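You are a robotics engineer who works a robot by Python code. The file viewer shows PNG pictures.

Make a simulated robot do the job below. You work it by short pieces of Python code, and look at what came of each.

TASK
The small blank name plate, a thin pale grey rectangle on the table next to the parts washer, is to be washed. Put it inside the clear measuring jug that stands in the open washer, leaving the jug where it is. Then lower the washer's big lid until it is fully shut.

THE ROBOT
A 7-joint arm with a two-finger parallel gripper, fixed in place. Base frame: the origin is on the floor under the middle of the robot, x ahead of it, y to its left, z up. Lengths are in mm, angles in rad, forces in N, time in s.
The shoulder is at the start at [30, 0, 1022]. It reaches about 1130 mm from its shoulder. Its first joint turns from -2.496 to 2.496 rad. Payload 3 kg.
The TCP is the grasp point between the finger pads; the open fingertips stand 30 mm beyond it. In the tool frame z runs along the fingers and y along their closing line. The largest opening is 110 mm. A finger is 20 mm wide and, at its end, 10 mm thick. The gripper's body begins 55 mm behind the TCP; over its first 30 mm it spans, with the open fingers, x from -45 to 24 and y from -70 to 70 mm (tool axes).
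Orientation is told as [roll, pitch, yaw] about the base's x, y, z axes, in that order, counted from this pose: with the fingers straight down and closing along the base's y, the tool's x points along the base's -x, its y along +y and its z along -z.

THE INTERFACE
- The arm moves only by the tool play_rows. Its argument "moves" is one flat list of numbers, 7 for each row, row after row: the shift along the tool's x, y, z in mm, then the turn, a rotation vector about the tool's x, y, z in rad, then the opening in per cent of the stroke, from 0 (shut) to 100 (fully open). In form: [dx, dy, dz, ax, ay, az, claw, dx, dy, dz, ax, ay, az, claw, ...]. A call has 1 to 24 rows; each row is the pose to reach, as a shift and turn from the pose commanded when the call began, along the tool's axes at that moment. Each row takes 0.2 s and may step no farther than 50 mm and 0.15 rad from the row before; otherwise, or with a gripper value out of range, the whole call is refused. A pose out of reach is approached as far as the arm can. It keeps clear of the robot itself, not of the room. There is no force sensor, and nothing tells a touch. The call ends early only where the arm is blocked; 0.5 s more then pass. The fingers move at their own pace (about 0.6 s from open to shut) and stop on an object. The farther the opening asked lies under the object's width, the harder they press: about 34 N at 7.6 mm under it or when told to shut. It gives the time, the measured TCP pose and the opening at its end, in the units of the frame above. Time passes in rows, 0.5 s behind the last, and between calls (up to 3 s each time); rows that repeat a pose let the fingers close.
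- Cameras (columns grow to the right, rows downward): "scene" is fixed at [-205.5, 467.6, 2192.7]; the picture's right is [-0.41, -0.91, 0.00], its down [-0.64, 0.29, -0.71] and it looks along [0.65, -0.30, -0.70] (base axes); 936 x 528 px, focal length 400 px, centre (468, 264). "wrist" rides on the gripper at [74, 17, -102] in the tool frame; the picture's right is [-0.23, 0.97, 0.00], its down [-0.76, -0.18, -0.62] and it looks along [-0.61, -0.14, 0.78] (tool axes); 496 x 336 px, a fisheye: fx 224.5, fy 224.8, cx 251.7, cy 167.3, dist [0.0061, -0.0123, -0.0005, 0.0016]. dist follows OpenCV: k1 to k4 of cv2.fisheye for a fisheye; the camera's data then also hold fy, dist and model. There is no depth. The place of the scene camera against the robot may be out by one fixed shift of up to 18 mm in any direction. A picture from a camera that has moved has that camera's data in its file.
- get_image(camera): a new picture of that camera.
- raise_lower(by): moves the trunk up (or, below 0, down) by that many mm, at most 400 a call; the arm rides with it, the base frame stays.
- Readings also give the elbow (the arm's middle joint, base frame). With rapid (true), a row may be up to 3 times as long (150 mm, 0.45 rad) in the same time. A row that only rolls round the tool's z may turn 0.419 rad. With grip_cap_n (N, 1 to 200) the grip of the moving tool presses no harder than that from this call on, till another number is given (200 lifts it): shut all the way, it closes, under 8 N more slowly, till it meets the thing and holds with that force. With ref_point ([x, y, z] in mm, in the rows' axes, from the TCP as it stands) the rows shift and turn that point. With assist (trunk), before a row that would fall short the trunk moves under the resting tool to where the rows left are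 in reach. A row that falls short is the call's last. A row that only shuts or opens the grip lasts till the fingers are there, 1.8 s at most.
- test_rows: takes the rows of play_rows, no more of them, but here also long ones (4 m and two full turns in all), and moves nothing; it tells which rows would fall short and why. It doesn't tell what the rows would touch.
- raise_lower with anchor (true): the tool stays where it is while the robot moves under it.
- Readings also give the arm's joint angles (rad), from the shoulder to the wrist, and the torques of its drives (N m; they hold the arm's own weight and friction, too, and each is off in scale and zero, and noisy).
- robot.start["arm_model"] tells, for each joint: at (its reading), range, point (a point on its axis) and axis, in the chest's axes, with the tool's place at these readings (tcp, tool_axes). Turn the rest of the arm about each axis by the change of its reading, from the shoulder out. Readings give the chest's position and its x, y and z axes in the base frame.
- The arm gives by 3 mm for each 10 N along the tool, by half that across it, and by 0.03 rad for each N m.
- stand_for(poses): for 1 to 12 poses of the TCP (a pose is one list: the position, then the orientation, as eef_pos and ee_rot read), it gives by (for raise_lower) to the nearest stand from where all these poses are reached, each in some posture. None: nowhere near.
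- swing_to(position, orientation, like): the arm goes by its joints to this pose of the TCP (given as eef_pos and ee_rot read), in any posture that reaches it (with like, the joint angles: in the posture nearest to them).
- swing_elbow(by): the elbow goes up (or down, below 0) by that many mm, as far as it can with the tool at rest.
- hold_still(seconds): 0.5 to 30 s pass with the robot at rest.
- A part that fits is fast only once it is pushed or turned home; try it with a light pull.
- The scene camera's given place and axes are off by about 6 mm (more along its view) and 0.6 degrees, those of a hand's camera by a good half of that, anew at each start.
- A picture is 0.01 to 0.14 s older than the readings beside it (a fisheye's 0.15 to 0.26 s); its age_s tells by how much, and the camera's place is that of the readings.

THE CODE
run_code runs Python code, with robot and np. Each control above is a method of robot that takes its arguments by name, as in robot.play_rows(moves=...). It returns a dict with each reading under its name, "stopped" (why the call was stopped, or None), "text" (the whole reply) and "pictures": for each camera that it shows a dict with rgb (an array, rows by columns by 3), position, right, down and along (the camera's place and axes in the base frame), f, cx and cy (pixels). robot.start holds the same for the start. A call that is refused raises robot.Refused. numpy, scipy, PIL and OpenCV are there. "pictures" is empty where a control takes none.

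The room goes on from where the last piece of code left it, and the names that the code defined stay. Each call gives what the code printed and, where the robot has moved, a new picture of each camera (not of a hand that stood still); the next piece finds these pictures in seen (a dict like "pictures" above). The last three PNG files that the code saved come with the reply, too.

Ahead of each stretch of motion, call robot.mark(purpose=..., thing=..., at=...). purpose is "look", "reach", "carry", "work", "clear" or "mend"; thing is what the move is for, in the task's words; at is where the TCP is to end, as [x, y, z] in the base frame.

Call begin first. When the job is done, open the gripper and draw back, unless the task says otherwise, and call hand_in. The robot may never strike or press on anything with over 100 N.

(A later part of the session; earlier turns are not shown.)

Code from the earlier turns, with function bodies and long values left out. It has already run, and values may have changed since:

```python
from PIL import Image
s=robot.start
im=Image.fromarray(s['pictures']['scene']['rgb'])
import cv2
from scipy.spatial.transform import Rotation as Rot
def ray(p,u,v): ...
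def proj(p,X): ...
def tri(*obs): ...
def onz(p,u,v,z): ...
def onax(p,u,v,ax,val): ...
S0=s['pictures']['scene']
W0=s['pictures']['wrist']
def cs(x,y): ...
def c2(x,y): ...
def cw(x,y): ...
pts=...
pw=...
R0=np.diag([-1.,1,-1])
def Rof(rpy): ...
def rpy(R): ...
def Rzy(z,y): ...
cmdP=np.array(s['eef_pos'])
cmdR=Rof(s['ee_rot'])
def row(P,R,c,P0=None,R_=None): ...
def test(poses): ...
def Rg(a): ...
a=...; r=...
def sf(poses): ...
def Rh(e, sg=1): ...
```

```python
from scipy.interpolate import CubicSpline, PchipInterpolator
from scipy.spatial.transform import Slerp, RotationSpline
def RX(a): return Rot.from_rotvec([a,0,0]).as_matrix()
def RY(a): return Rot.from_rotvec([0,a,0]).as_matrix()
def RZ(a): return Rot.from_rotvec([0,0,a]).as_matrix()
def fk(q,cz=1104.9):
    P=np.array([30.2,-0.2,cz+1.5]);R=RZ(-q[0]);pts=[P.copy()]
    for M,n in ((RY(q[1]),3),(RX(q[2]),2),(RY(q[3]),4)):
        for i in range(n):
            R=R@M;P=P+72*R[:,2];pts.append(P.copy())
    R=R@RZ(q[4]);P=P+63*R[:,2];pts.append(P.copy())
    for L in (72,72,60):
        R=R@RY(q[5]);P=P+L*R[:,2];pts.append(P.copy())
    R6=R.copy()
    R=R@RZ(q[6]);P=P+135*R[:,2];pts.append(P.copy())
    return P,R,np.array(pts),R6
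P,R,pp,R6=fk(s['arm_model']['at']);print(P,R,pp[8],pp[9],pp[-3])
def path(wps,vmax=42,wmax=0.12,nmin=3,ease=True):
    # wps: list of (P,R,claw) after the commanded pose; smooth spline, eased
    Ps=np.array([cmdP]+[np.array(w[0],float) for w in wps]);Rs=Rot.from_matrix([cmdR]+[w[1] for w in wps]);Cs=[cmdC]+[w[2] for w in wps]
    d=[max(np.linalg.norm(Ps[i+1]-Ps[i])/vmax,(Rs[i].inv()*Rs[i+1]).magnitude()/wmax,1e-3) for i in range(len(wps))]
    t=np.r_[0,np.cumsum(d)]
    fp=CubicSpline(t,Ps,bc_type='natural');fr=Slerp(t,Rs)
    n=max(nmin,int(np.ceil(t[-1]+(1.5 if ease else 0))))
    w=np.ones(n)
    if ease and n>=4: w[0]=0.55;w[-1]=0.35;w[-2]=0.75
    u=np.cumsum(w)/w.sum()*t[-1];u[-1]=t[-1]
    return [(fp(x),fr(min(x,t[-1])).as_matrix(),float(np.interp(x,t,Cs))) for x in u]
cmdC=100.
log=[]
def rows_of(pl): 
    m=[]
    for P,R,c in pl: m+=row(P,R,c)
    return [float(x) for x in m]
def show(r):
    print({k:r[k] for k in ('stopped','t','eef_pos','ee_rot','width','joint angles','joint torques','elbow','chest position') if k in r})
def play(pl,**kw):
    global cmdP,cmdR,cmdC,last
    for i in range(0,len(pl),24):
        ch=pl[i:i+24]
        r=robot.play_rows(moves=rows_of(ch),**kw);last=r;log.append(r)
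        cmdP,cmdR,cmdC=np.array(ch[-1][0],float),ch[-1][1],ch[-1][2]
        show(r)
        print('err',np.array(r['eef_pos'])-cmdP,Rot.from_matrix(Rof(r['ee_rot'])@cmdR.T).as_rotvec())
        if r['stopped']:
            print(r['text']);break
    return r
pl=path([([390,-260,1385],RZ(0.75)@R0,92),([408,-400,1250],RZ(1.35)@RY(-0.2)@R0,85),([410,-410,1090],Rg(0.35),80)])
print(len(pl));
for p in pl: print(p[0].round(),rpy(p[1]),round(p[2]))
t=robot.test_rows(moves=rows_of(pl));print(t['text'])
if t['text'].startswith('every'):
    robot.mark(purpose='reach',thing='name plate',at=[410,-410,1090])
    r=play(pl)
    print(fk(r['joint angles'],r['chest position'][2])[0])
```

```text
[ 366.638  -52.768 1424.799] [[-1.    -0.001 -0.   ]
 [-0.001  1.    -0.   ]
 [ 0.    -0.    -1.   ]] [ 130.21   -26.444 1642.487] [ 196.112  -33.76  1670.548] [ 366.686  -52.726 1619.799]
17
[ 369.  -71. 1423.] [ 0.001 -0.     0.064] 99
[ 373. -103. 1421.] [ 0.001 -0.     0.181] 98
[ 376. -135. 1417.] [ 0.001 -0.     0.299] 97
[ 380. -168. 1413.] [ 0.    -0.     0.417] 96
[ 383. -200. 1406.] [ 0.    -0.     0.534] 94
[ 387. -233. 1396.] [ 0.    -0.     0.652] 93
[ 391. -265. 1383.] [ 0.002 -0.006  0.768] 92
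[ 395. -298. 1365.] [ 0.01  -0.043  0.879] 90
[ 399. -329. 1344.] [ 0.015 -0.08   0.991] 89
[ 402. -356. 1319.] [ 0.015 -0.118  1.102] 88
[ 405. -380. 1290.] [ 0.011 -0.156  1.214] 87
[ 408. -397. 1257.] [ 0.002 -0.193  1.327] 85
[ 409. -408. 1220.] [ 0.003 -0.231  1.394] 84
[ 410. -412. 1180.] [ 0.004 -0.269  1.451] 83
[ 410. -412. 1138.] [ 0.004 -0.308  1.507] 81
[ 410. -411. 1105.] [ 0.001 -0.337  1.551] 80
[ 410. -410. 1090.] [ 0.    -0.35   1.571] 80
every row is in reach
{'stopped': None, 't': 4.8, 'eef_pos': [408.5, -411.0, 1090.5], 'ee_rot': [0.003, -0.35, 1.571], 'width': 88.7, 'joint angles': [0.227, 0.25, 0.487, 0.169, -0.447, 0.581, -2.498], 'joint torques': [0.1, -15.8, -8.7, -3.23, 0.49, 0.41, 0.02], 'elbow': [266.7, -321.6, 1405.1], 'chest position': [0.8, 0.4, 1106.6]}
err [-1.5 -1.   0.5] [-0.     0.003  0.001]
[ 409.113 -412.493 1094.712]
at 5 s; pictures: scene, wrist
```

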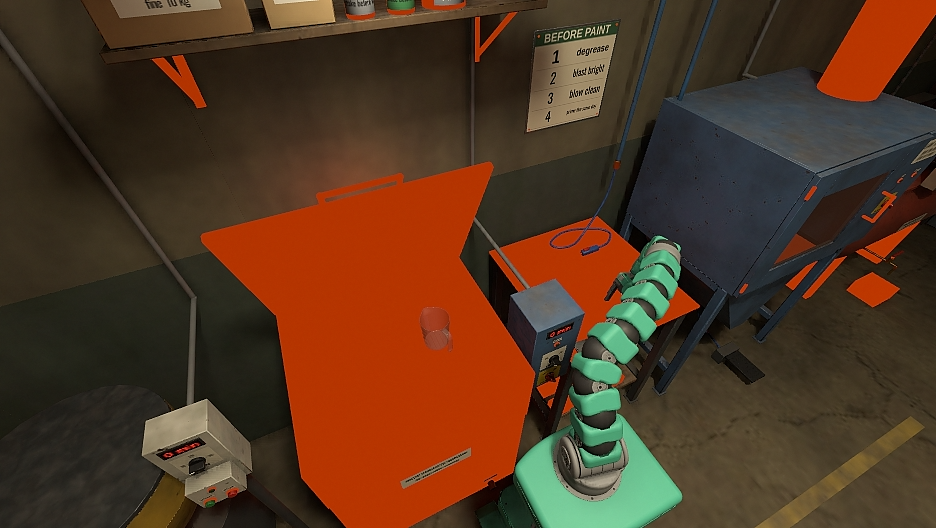

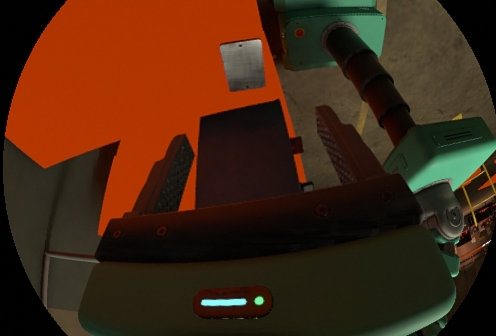

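```python
W1=seen['wrist'];S1=seen['scene']
def crop(p,box,k,name):
    Image.fromarray(p['rgb']).crop(box).resize(((box[2]-box[0])*k,(box[3]-box[1])*k),Image.BICUBIC).save(name)
    return lambda x,y:(box[0]+(x+.5)/k-.5,box[1]+(y+.5)/k-.5)
f1=crop(W1,(205,25,285,105),12,'c1.png')
f2=crop(S1,(560,220,720,400),6,'c2.png')
f3=crop(W1,(0,0,496,336),3,'c3.png')
print({k:v for k,v in W1.items() if k!='rgb'})
```

```text
{'position': array([ 391.8, -515. , 1161.6]), 'right': array([-0.974,  0.212,  0.08 ]), 'down': array([0.178, 0.502, 0.846]), 'along': array([ 0.139,  0.839, -0.526]), 'f': 224.5, 'cx': 251.7, 'cy': 167.3, 'fy': 224.8, 'dist': array([ 0.006, -0.012, -0.001,  0.002]), 'model': 'fisheye', 'age_s': 0.213}
at 5 s; pictures: c1.png, c2.png, c3.png
```

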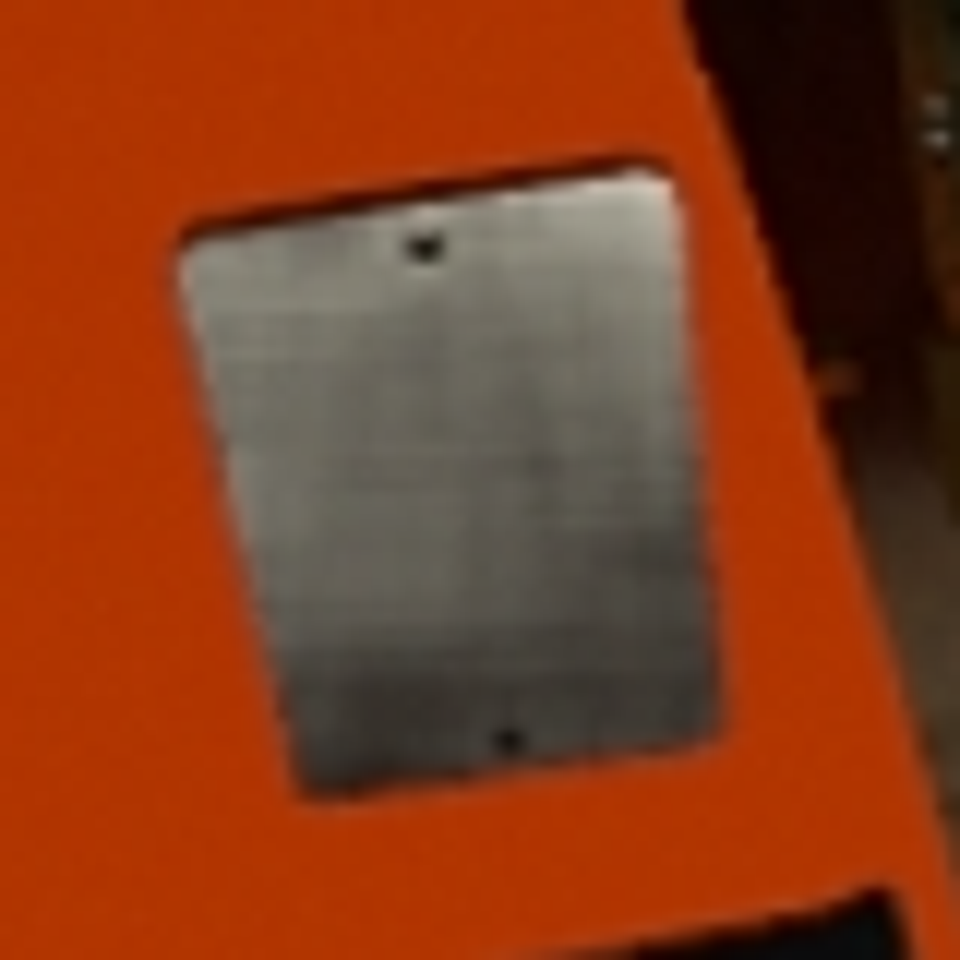

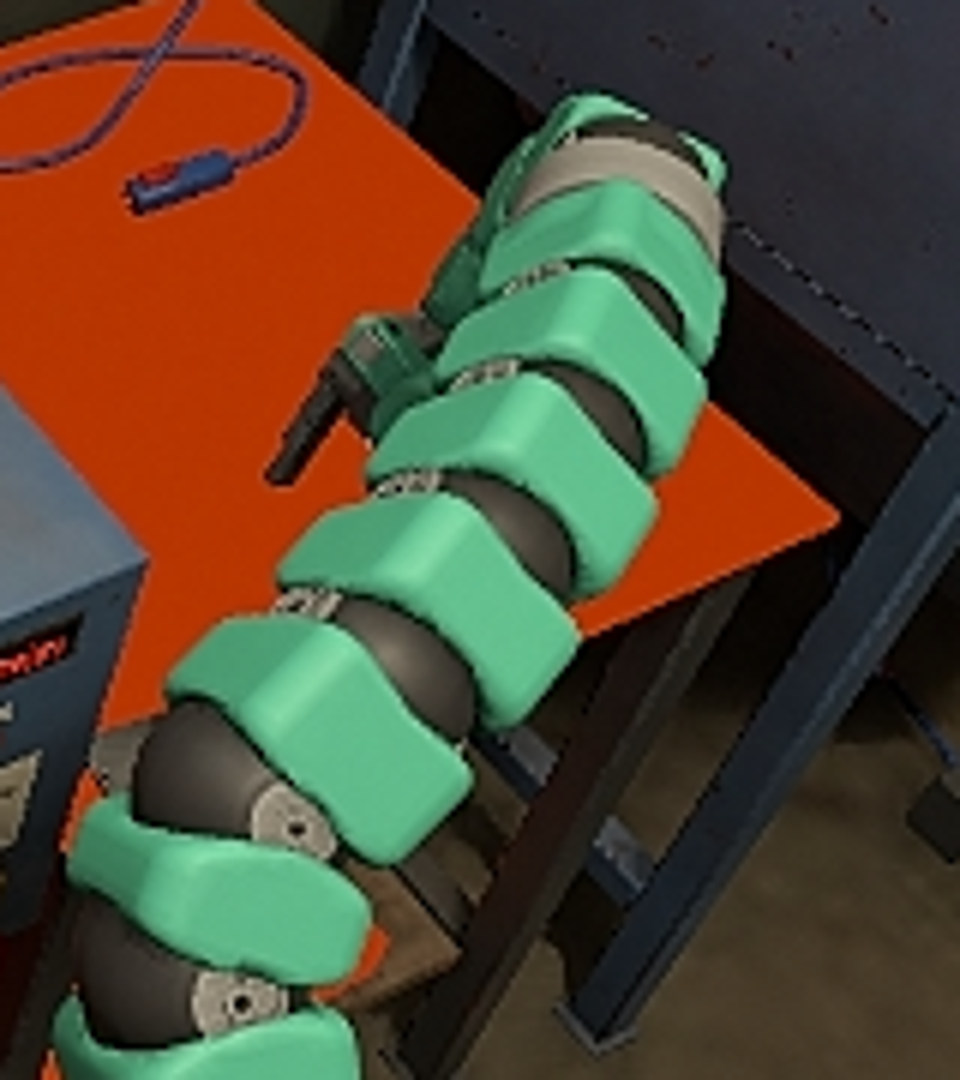

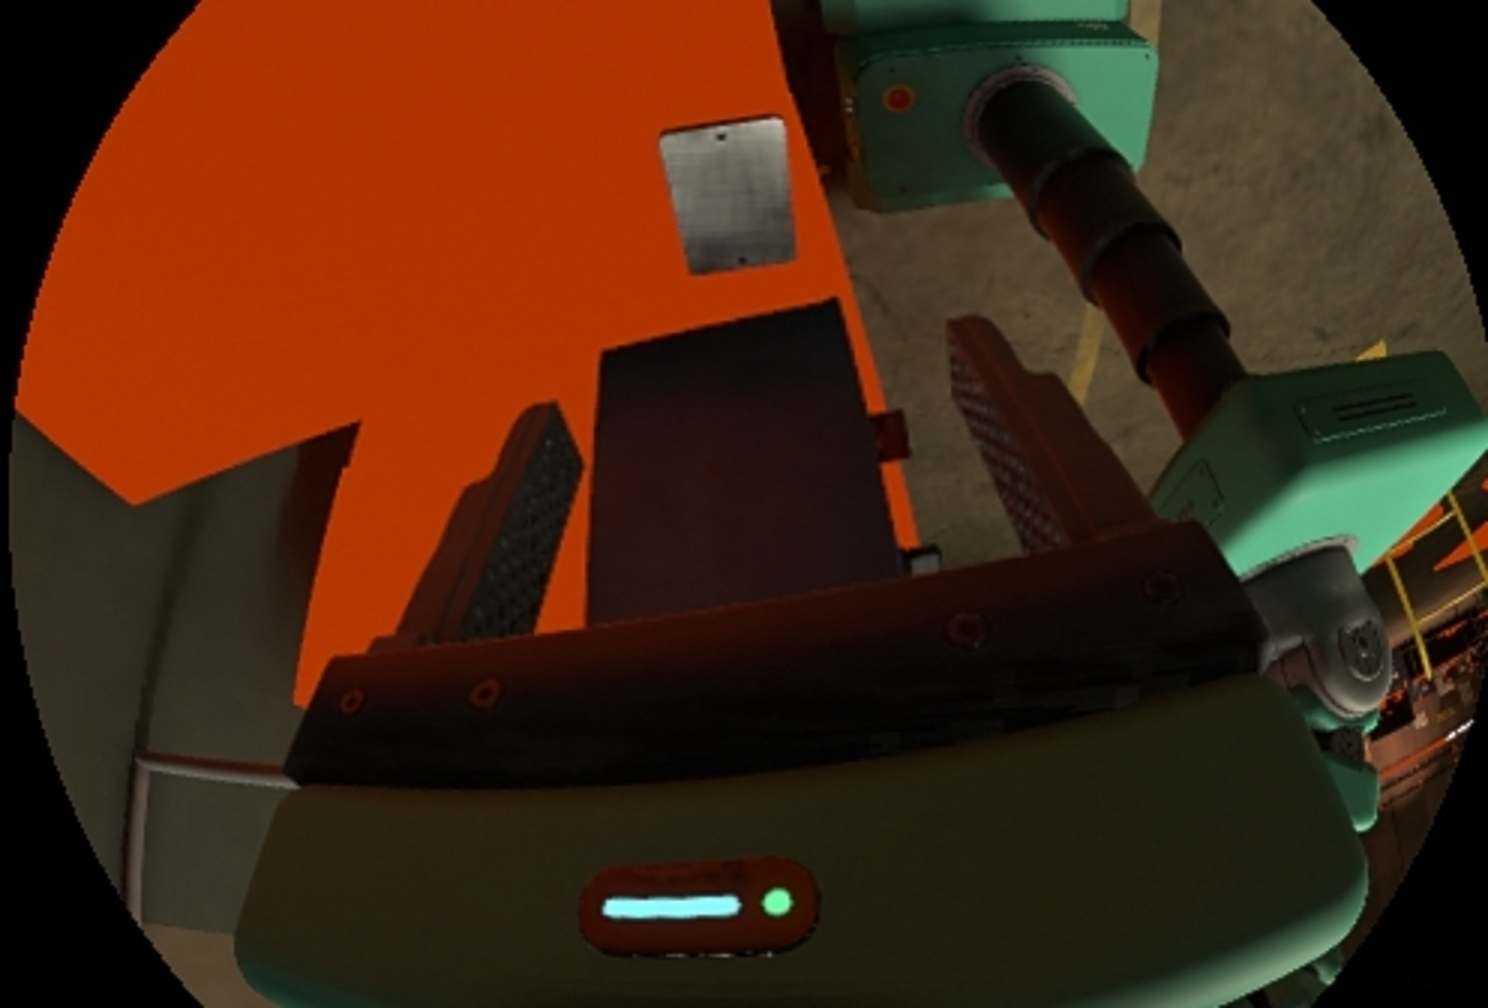

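```python
def g0(x,y): return (560+(x+.5)/20-.5,325+(y+.5)/20-.5)
cn={'nearL':(170,245),'nearR':(683,165),'farR':(735,745),'farL':(297,810),'h1':(424,246),'h2':(508,740)}
print('nearR',tri((W1,*f1(*cn['nearR'])),(S0,*g0(815,470)),(W0,*cw(460,231))))
print('farR',tri((W1,*f1(*cn['farR'])),(S0,*g0(405,610)),(W0,*cw(535,212))))
print('nearL',tri((W1,*f1(*cn['nearL'])),(S0,*g0(630,225))))
print('h1',tri((W1,*f1(*cn['h1'])),(S0,*g0(690,360)),(W0,*cw(471,254))))
print('h1 w',tri((W1,*f1(*cn['h1'])),(W0,*cw(471,254))))
print('h2',tri((W1,*f1(*cn['h2'])),(S0,*g0(350,485))))
for z in (870,880,890,900):
    C={k:onz(W1,*f1(*v),z) for k,v in cn.items()}
    print(z,{k:v[:2].round(1) for k,v in C.items()},np.linalg.norm(C['nearL']-C['nearR']),np.linalg.norm(C['farL']-C['farR']),np.linalg.norm(C['farL']-C['nearL']),np.linalg.norm(C['farR']-C['nearR']))
print('table BL',tri((W1,*f3(135,506)),(S0,*cs(46,160))))
P,R,pp,R6=fk(last['joint angles']);print(pp.round(),R6)
print(proj(S1,P-170*R[:,2]+130*R6[:,1]),proj(S1,P-170*R[:,2]+130*R[:,1]))
crop(W0,(140,55,200,105),16,'c1.png')
```

```text
nearR (array([ 384.49 , -370.772,  868.826]), [0.9, 3.5, 3.9])
farR (array([ 393.095, -282.348,  867.318]), [1.7, 4.7, 5.7])
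nearL (array([ 448.219, -373.836,  864.768]), [2.8, 2.8])
h1 (array([ 414.864, -367.225,  867.952]), [1.9, 5.7, 6.9])
h1 w (array([ 412.636, -369.777,  870.799]), [3.8, 3.8])
h2 (array([ 424.824, -287.476,  862.576]), [0.1, 0.1])
870 {'nearL': array([ 444.5, -377.4]), 'nearR': array([ 385.3, -371.9]), 'farR': array([ 394.7, -284.1]), 'farL': array([ 454.5, -289.5]), 'h1': array([ 416.5, -368.8]), 'h2': array([ 424.1, -293.1])} 59.45578916477454 60.01317867658027 88.45021796958372 88.33751269860261
880 {'nearL': array([ 442.7, -382.1]), 'nearR': array([ 385.5, -376.8]), 'farR': array([ 394.6, -292. ]), 'farL': array([ 452.3, -297.3]), 'h1': array([ 415.7, -373.8]), 'h2': array([ 423. , -300.7])} 57.41683891906895 57.955113564214706 85.41694574840454 85.30810554158606
890 {'nearL': array([ 440.9, -386.9]), 'nearR': array([ 385.8, -381.7]), 'farR': array([ 394.5, -299.9]), 'farL': array([ 450.2, -305. ]), 'h1': array([ 414.8, -378.8]), 'h2': array([ 421.9, -308.3])} 55.377888673363366 55.89704845184908 82.38367352722543 82.27869838456951
900 {'nearL': array([ 439.1, -391.6]), 'nearR': array([ 386. , -386.6]), 'farR': array([ 394.4, -307.8]), 'farL': array([ 448. , -312.7]), 'h1': array([ 414. , -383.8]), 'h2': array([ 420.8, -315.9])} 53.33893842765783 53.8389833394835 79.3504013060463 79.24929122755286
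table BL (array([1089.548, -237.447,  850.131]), [6.8, 6.8])
[[  30.   -0. 1106.]
 [  48.   -4. 1176.]
 [  81.  -12. 1239.]
 [ 129.  -23. 1292.]
 [ 164.  -66. 1339.]
 [ 177. -130. 1368.]
 [ 199. -195. 1389.]
 [ 229. -260. 1401.]
 [ 265. -322. 1403.]
 [ 308. -379. 1395.]
 [ 345. -429. 1389.]
 [ 385. -469. 1344.]
 [ 409. -479. 1276.]
 [ 409. -458. 1220.]
 [ 409. -412. 1093.]] [[-0.601  0.799  0.001]
 [ 0.752  0.565  0.34 ]
 [ 0.271  0.205 -0.941]]
[611.653 247.937] [676.953 293.441]
at 5 s; pictures: c1.png
```

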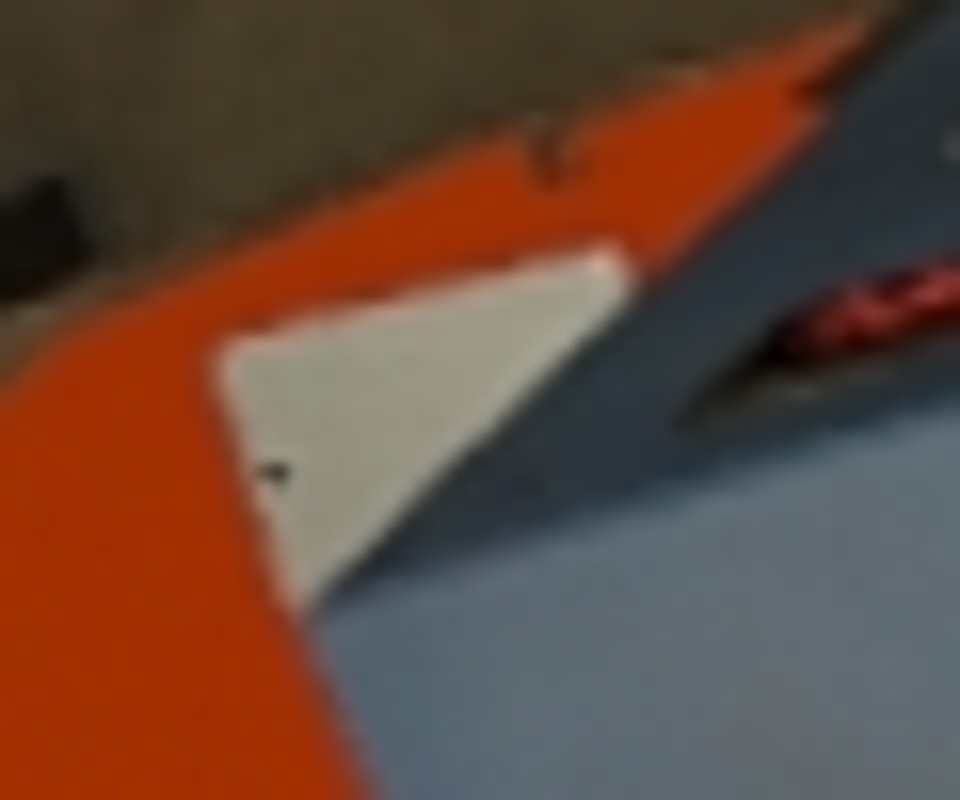

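```python
psi=np.radians(6.1);u=np.array([np.sin(psi),np.cos(psi),0]);nrm=np.array([np.cos(psi),-np.sin(psi),0]);ez=np.array([0,0,1.])
a=0.52
RG=Rzy(u*np.sin(a)-ez*np.cos(a),-nrm)
Cp=np.array([420.3,-329,862.])
PG=Cp-15*u-RG@np.array([10,0,30])
Ppre=PG+45*ez-15*u
print(PG,Ppre,rpy(RG))
pl=path([(Ppre,RG,76)],vmax=36)
t=robot.test_rows(moves=rows_of(pl+[(PG,RG,76)]));print(t['text'])
robot.mark(purpose='reach',thing='name plate',at=[float(x) for x in PG])
r=play(pl)
```

```text
[ 418.044 -350.108  893.003] [ 416.45  -365.023  938.003] [ 0.    -0.52   1.464]
every row is in reach
{'stopped': None, 't': 6.6, 'eef_pos': [416.4, -365.5, 939.6], 'ee_rot': [0.004, -0.52, 1.466], 'width': 83.8, 'joint angles': [0.316, 0.325, 0.504, 0.239, -0.232, 0.482, -2.499], 'joint torques': [0.32, -17.19, -5.9, -2.95, 0.63, 0.6, 0.06], 'elbow': [281.4, -347.9, 1304.8], 'chest position': [0.5, 0.9, 1106.6]}
err [-0.05  -0.477  1.597] [0.    0.003 0.004]
at 7 s; pictures: scene, wrist
```

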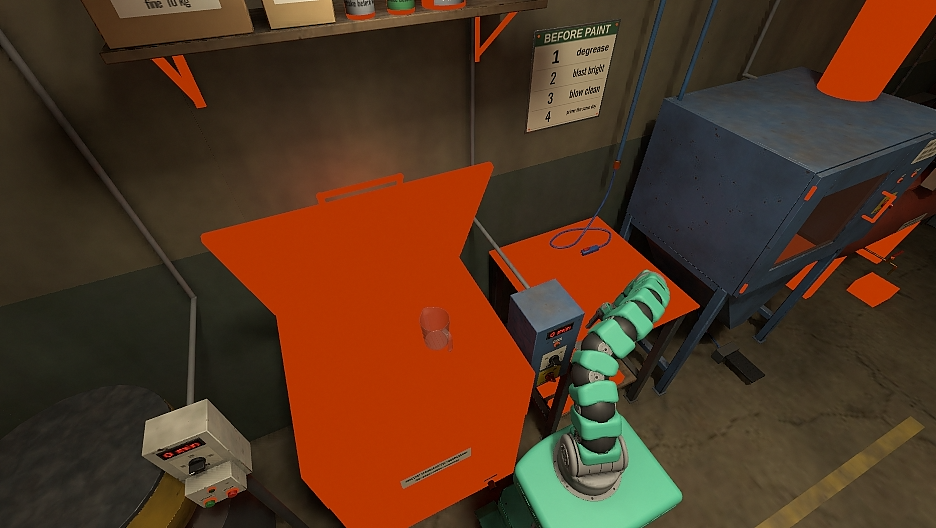

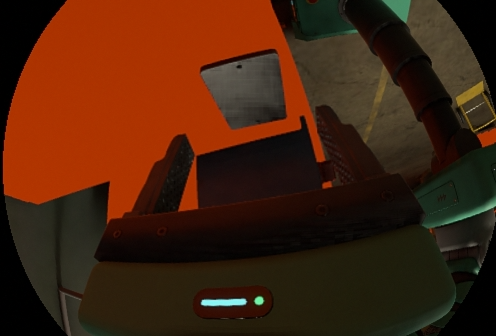

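```python
W2=robot.get_image(camera='wrist')['pictures']['wrist']
f1b=crop(W2,(190,40,300,140),10,'c1.png')
f2b=crop(W2,(140,90,380,230),6,'c2.png')
print({k:v for k,v in W2.items() if k!='rgb'})
Rm=Rof(last['ee_rot']);Pm=np.array(last['eef_pos'])
for sy in (-1,1):
    for x in (-10,10):
        print(sy,x,(proj(W2,Pm+Rm@np.array([x,sy*last['width']/2,30]))-[140,90]+.5)*6-.5)
print(Rm.T@(W2['position']-Pm))
```

```text
{'position': array([ 385.8, -477.2,  991.4]), 'right': array([-0.947,  0.299,  0.115]), 'down': array([0.216, 0.331, 0.918]), 'along': array([ 0.236,  0.895, -0.379]), 'f': 224.5, 'cx': 251.7, 'cy': 167.3, 'fy': 224.8, 'dist': array([ 0.006, -0.012, -0.001,  0.002]), 'model': 'fisheye', 'age_s': 0.206}
-1 -10 [347.326 404.84 ]
-1 10 [286.596 268.76 ]
1 -10 [1033.702  270.964]
1 10 [1017.172  114.639]
[  73.443   19.155 -101.665]
at 7 s; pictures: c1.png, c2.png
```

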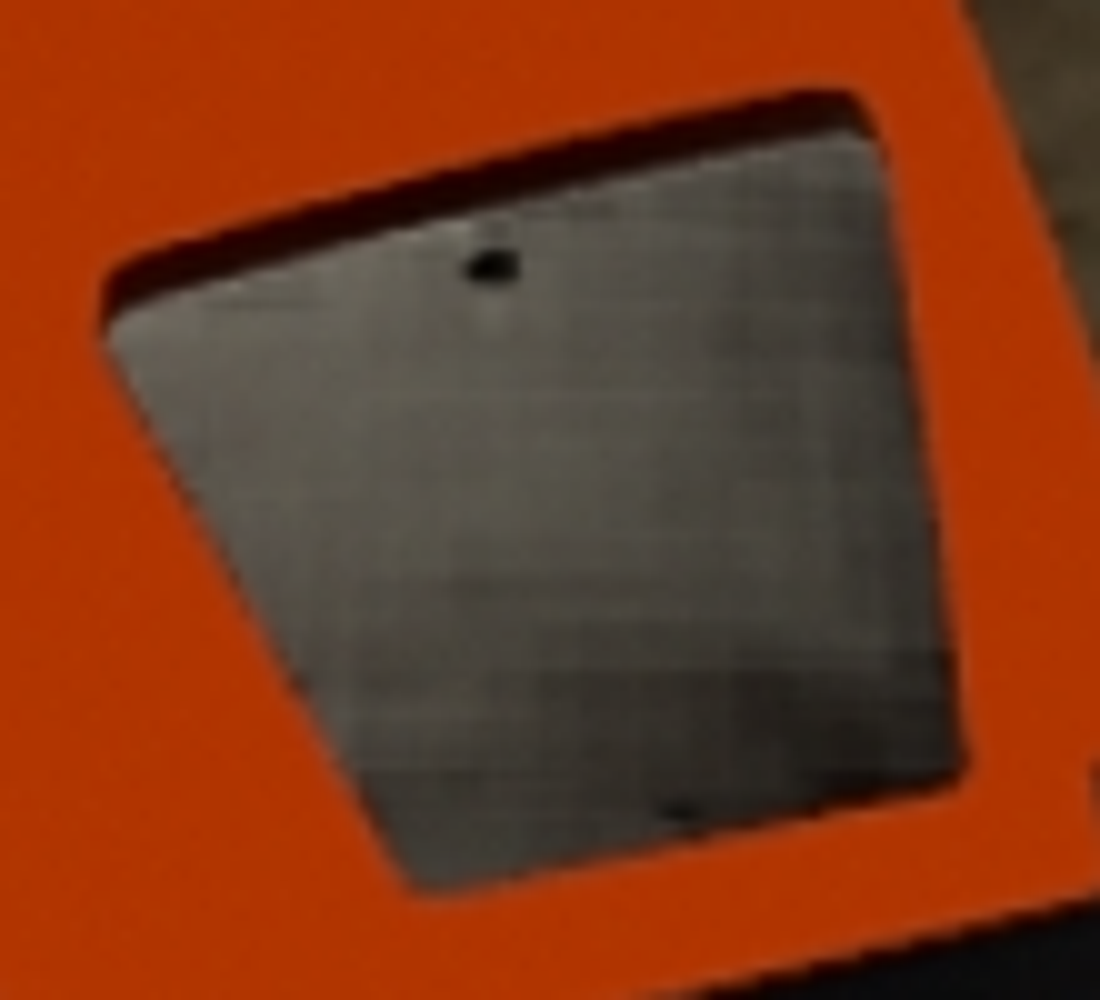

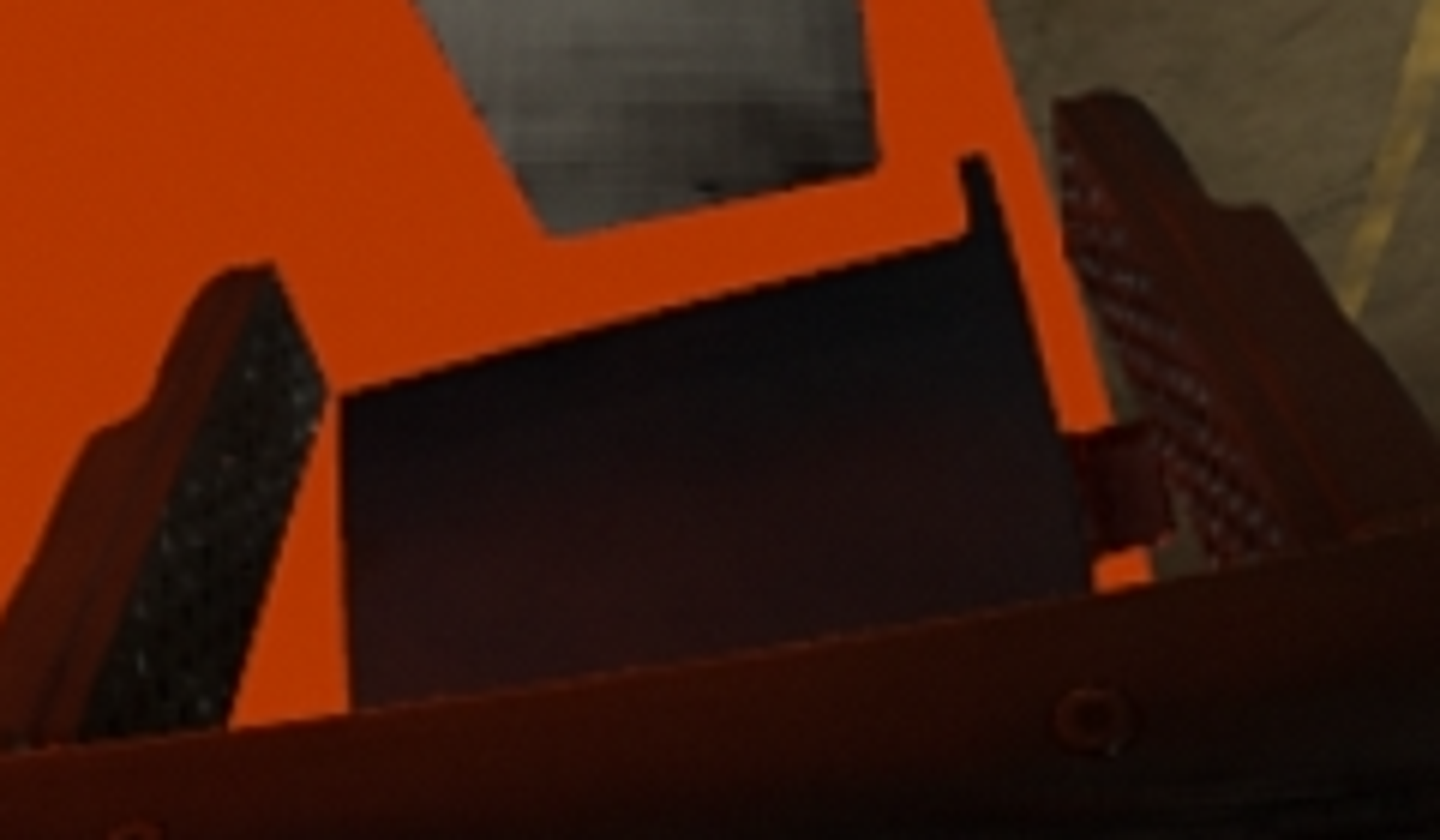

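```python
from scipy.optimize import least_squares
def edge_pts(p,A,B,n=12,w=4,lo=0.15,hi=0.85,ch=None):
    # subpixel edges along the segment A-B (pixel coords), by max gradient of a channel
    img=p['rgb'].astype(np.float32)
    F=(img[...,0]-img[...,2]) if ch is None else ch(img)
    A=np.array(A,float);B=np.array(B,float);d=(B-A)/np.linalg.norm(B-A);nn=np.array([-d[1],d[0]]);out=[]
    from scipy.ndimage import map_coordinates
    ts=np.arange(-w,w+.01,0.1)
    for f in np.linspace(lo,hi,n):
        c=A+(B-A)*f
        prof=np.mean([map_coordinates(F,[(c+k*d)[1]+ts*nn[1],(c+k*d)[0]+ts*nn[0]],order=3) for k in (-1,-.5,0,.5,1)],0)
        g=np.abs(np.gradient(prof));i=np.argmax(g);m=g>0.5*g[i]
        j0=i;j1=i
        while j0>0 and m[j0-1]: j0-=1
        while j1<len(g)-1 and m[j1+1]: j1+=1
        t=np.sum(ts[j0:j1+1]*g[j0:j1+1])/g[j0:j1+1].sum()
        out.append(c+t*nn)
    return np.array(out)
E={}
E['W1']=dict(L=edge_pts(W1,f1(172,250),f1(297,800),w=3),R=edge_pts(W1,f1(680,180),f1(735,740),w=3),F=edge_pts(W1,f1(300,808),f1(730,748),w=3),Nb=edge_pts(W1,f1(180,222),f1(670,148),w=3),Nt=edge_pts(W1,f1(180,243),f1(670,168),w=2,ch=lambda i:i[...,2]))
E['W2']=dict(L=edge_pts(W2,f1b(100,335),f1b(410,895),w=3),R=edge_pts(W2,f1b(885,150),f1b(972,780),w=3),F=edge_pts(W2,f1b(420,903),f1b(965,785),w=3),Nb=edge_pts(W2,f1b(110,262),f1b(850,78),w=3),Nt=edge_pts(W2,f1b(110,315),f1b(860,125),w=3,ch=lambda i:i[...,2]))
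def adj(p,x):  # x: shift (cam axes) and rotvec (cam axes)
    Rc=np.c_[p['right'],p['down'],p['along']];q=dict(p)
    q['position']=p['position']+Rc@x[:3];Rn=Rc@Rot.from_rotvec(x[3:6]).as_matrix()
    q['right'],q['down'],q['along']=Rn.T;return q
tips=[(W0,s,[(-1,10,cw(517,412)),(1,10,cw(993,315)),(-1,-10,cw(545,470))]),
      (W1,log[0],[(-1,10,f3(555,401)),(1,10,f3(947,319)),(-1,-10,f3(584,467))]),
      (W2,log[1],[(-1,10,f2b(272,262)),(1,10,f2b(1053,100)),(-1,-10,f2b(330,390))])]
def res(x):
    cx,cy,zt,ps,L,Wd,th,gap,fw,fl=x[6:16];uu=np.array([np.sin(ps),np.cos(ps),0]);nn=np.array([np.cos(ps),-np.sin(ps),0]);C=np.array([cx,cy,zt]);r=[]
    lines=dict(L=(C+nn*Wd/2,uu),R=(C-nn*Wd/2,uu),F=(C+uu*L/2,nn),Nt=(C-uu*L/2,nn),Nb=(C-uu*L/2-ez*th,nn))
    for nm,p in (('W1',W1),('W2',W2)):
        q=adj(p,x)
        for k,P_ in E[nm].items():
            o=q['position'];N=np.cross(lines[k][0]-o,lines[k][1]);N/=np.linalg.norm(N)
            r+=[225*(ray(q,*uv)[1]@N)/0.8 for uv in P_]
    for p,rd,ob in tips:
        q=adj(p,x);Rm=Rof(rd['ee_rot']);Pm=np.array(rd['eef_pos'])
        for sy,xx,uv in ob: r+=list((proj(q,Pm+Rm@np.array([xx*fw/20,sy*(rd['width']+gap)/2,fl]))-uv)/1.0)
    q=adj(W0,x)
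    r+=list((proj(q,C-uu*L/2-nn*Wd/2)-(140+208/16-.5,55+355/16-.5))/1.0)
    r+=list((proj(q,C+uu*L/2-nn*Wd/2)-(140+618/16-.5,55+240/16-.5))/1.0)
    r+=list(x[:3]/2.5)+list(x[3:6]/0.005)+[gap/4,(fw-20)/1.5,(fl-30)/1.0]
    return np.array(r)
o=least_squares(res,np.r_[np.zeros(6),420,-329,866,0.1,90,60,4,0,20,30],x_scale=np.r_[1,1,1,.01,.01,.01,1,1,1,.01,1,1,1,1,1,1])
print(o.x,o.cost,np.sqrt(np.diag(np.linalg.inv(o.jac.T@o.jac))))
print(o.fun[120:].round(1))
print('h1',tri((W1,*f1(424,246)),(W2,*f1b(492,267))),'h2',tri((W1,*f1(508,740)),(W2,*f1b(680,810))))
```

```text
[  -1.219    2.516   -1.424    0.005    0.01     0.     419.056 -326.409  863.43     0.093   90.246   60.899    5.715    4.266   18.97    30.631] 27.711017440458118 [0.45  0.749 1.888 0.002 0.002 0.003 0.414 1.209 0.962 0.007 0.777 0.504 0.382 1.355 0.605 0.96 ]
[-0.3  1.2  1.9  1.   0.2  2.6 -0.2 -1.2  1.4 -1.3 -0.6 -1.8  0.4 -0.2 -4.1  0.4  0.1 -0.2  1.2  0.4  1.6  1.2 -0.5  1.  -0.6  1.   2.   0.1  1.1 -0.7  0.6]
h1 (array([ 416.859, -362.884,  858.793]), [0.7, 0.7]) h2 (array([ 424.576, -285.325,  860.086]), [0.7, 0.7])
at 7 s; pictures: none, as the robot has not moved
```

```python
xc=o.x[:6].copy()
psi=0.096;u=np.array([np.sin(psi),np.cos(psi),0]);nrm=np.array([np.cos(psi),-np.sin(psi),0])
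RG=Rzy(u*np.sin(a)-ez*np.cos(a),-nrm)
Cp=np.array([419.3,-326,856.8])
PG=Cp-13*u-RG@np.array([9.5,0,30.5])
print(PG)
P0=cmdP.copy()
pl=[(P0+(PG-P0)*f,RG,c) for f,c in ((0.35,73),(0.7,69),(0.9,67),(1,67))]
robot.mark(purpose='reach',thing='name plate',at=[float(x) for x in PG])
r=play(pl)
W3=robot.get_image(camera='wrist')['pictures']['wrist']
f3b=crop(W3,(150,60,370,200),6,'c1.png')
```

```text
[ 417.392 -345.819  887.989]
{'stopped': None, 't': 8.5, 'eef_pos': [416.3, -348.2, 891.6], 'ee_rot': [-0.005, -0.515, 1.477], 'width': 74.2, 'joint angles': [0.307, 0.346, 0.513, 0.26, -0.211, 0.436, -2.531], 'joint torques': [-2.23, -10.01, -4.68, 3.85, 0.96, -0.78, -0.01], 'elbow': [290.2, -348.7, 1275.7], 'chest position': [0.2, -1.2, 1106.4]}
err [-1.092 -2.381  3.611] [-0.005 -0.004 -0.   ]
at 9 s; pictures: scene, wrist, c1.png
```

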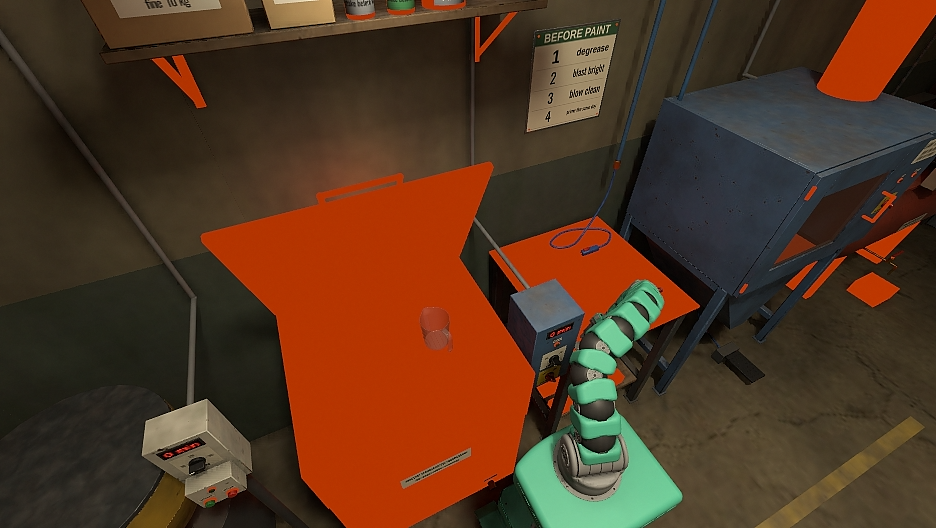

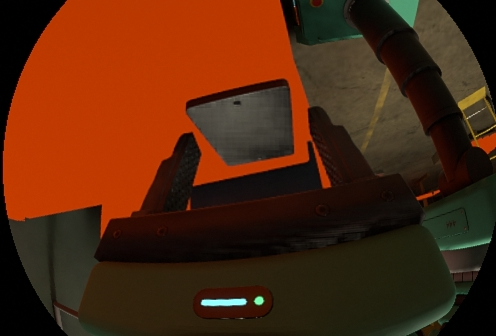

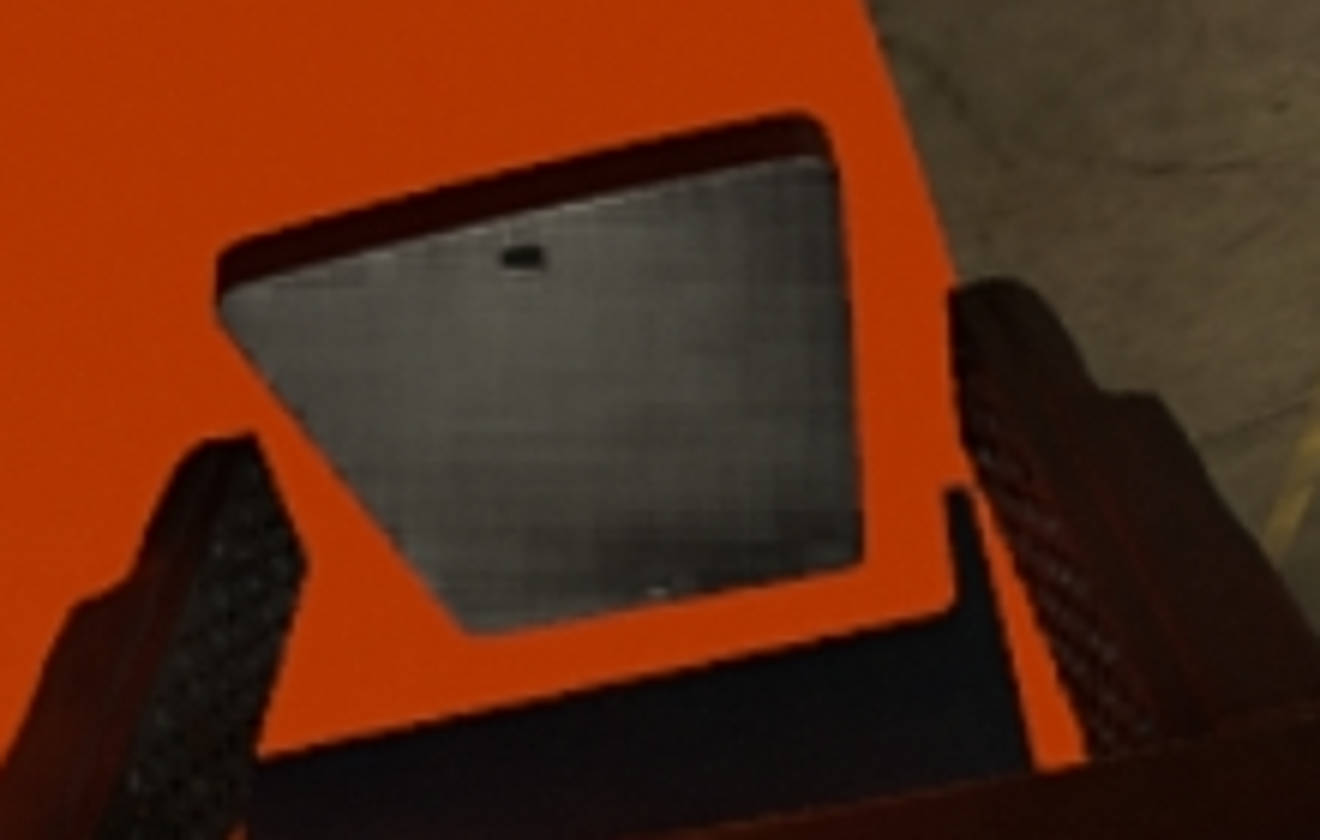

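```python
PG2=PG+np.array([0.3,-0.8,2.2])
r=play([(PG2,RG,58),(PG2,RG,50),(PG2,RG,40),(PG2,RG,40)])
W4=robot.get_image(camera='wrist')['pictures']['wrist']
f4b=crop(W4,(150,60,370,200),6,'c1.png')
```

```text
{'stopped': None, 't': 9.5, 'eef_pos': [417.6, -346.7, 889.4], 'ee_rot': [0.004, -0.516, 1.475], 'width': 59.2, 'joint angles': [0.305, 0.347, 0.511, 0.258, -0.208, 0.44, -2.525], 'joint torques': [0.2, -14.16, -4.4, -0.9, 0.45, -0.1, -0.04], 'elbow': [291.7, -347.6, 1277.9], 'chest position': [0.7, -1.2, 1106.4]}
err [-0.092 -0.081 -0.789] [-0.004  0.004  0.002]
at 10 s; pictures: scene, wrist, c1.png
```

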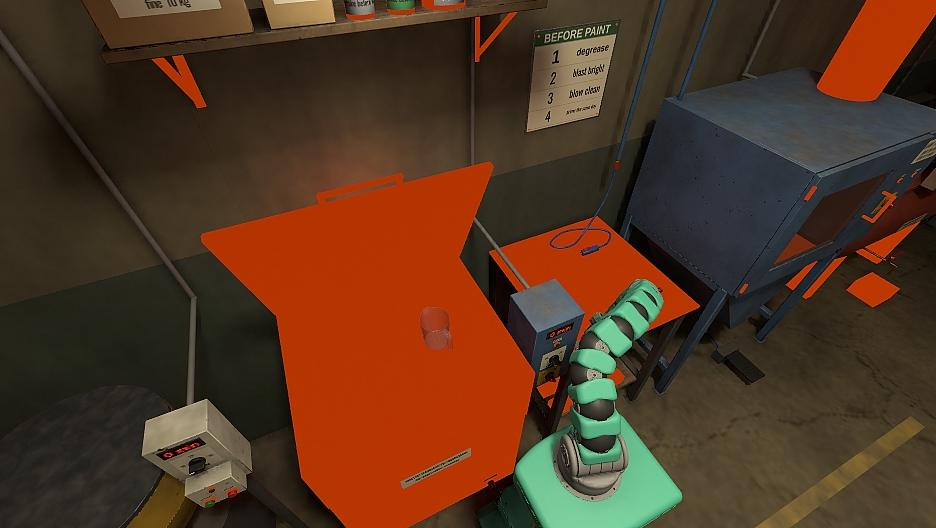

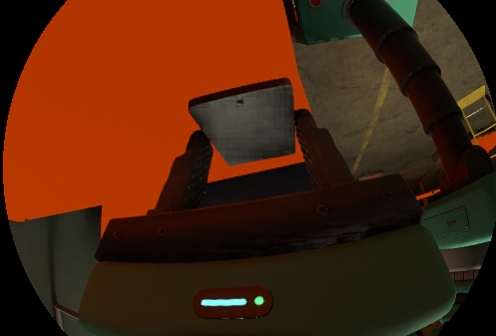

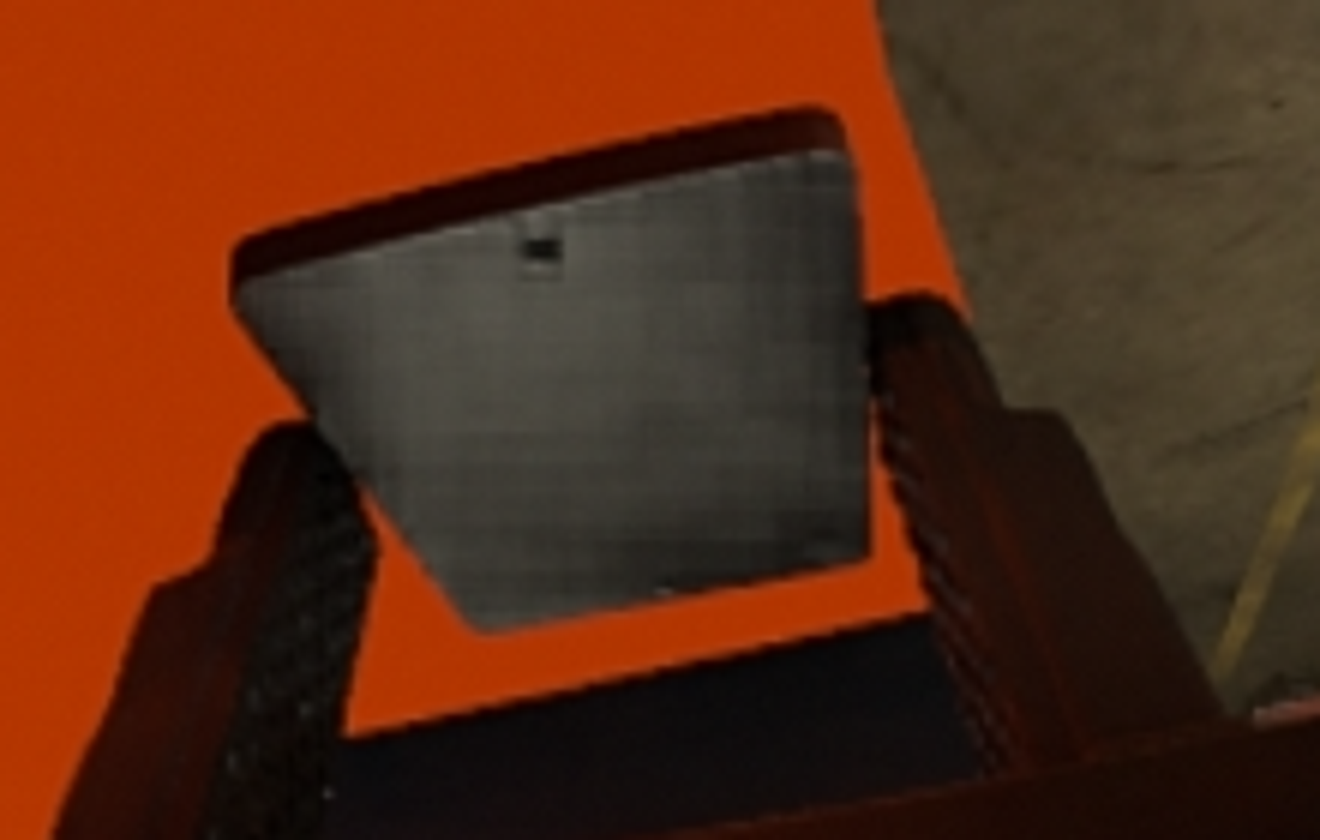

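```python
Pgrasp=np.array(last['eef_pos']);Rgrasp=Rof(last['ee_rot'])
robot.mark(purpose='carry',thing='name plate',at=[418,-352,960])
pl=[(PG2+np.array([0,-dy,dz]),RG,40) for dy,dz in ((0,6),(1,22),(3,46),(5,70))]
r=play(pl)
W5=robot.get_image(camera='wrist')['pictures']['wrist']
f5b=crop(W5,(150,60,370,200),6,'c1.png')
```

```text
{'stopped': None, 't': 10.8, 'eef_pos': [417.5, -352.1, 963.7], 'ee_rot': [0.005, -0.517, 1.472], 'width': 59.2, 'joint angles': [0.337, 0.298, 0.49, 0.258, -0.271, 0.478, -2.442], 'joint torques': [-0.31, -20.5, -6.22, -2.52, 0.87, 0.85, 0.0], 'elbow': [273.0, -345.1, 1327.7], 'chest position': [-0.2, 0.3, 1106.7]}
err [-0.192 -0.481  3.511] [-0.003  0.005 -0.   ]
at 11 s; pictures: scene, wrist, c1.png
```

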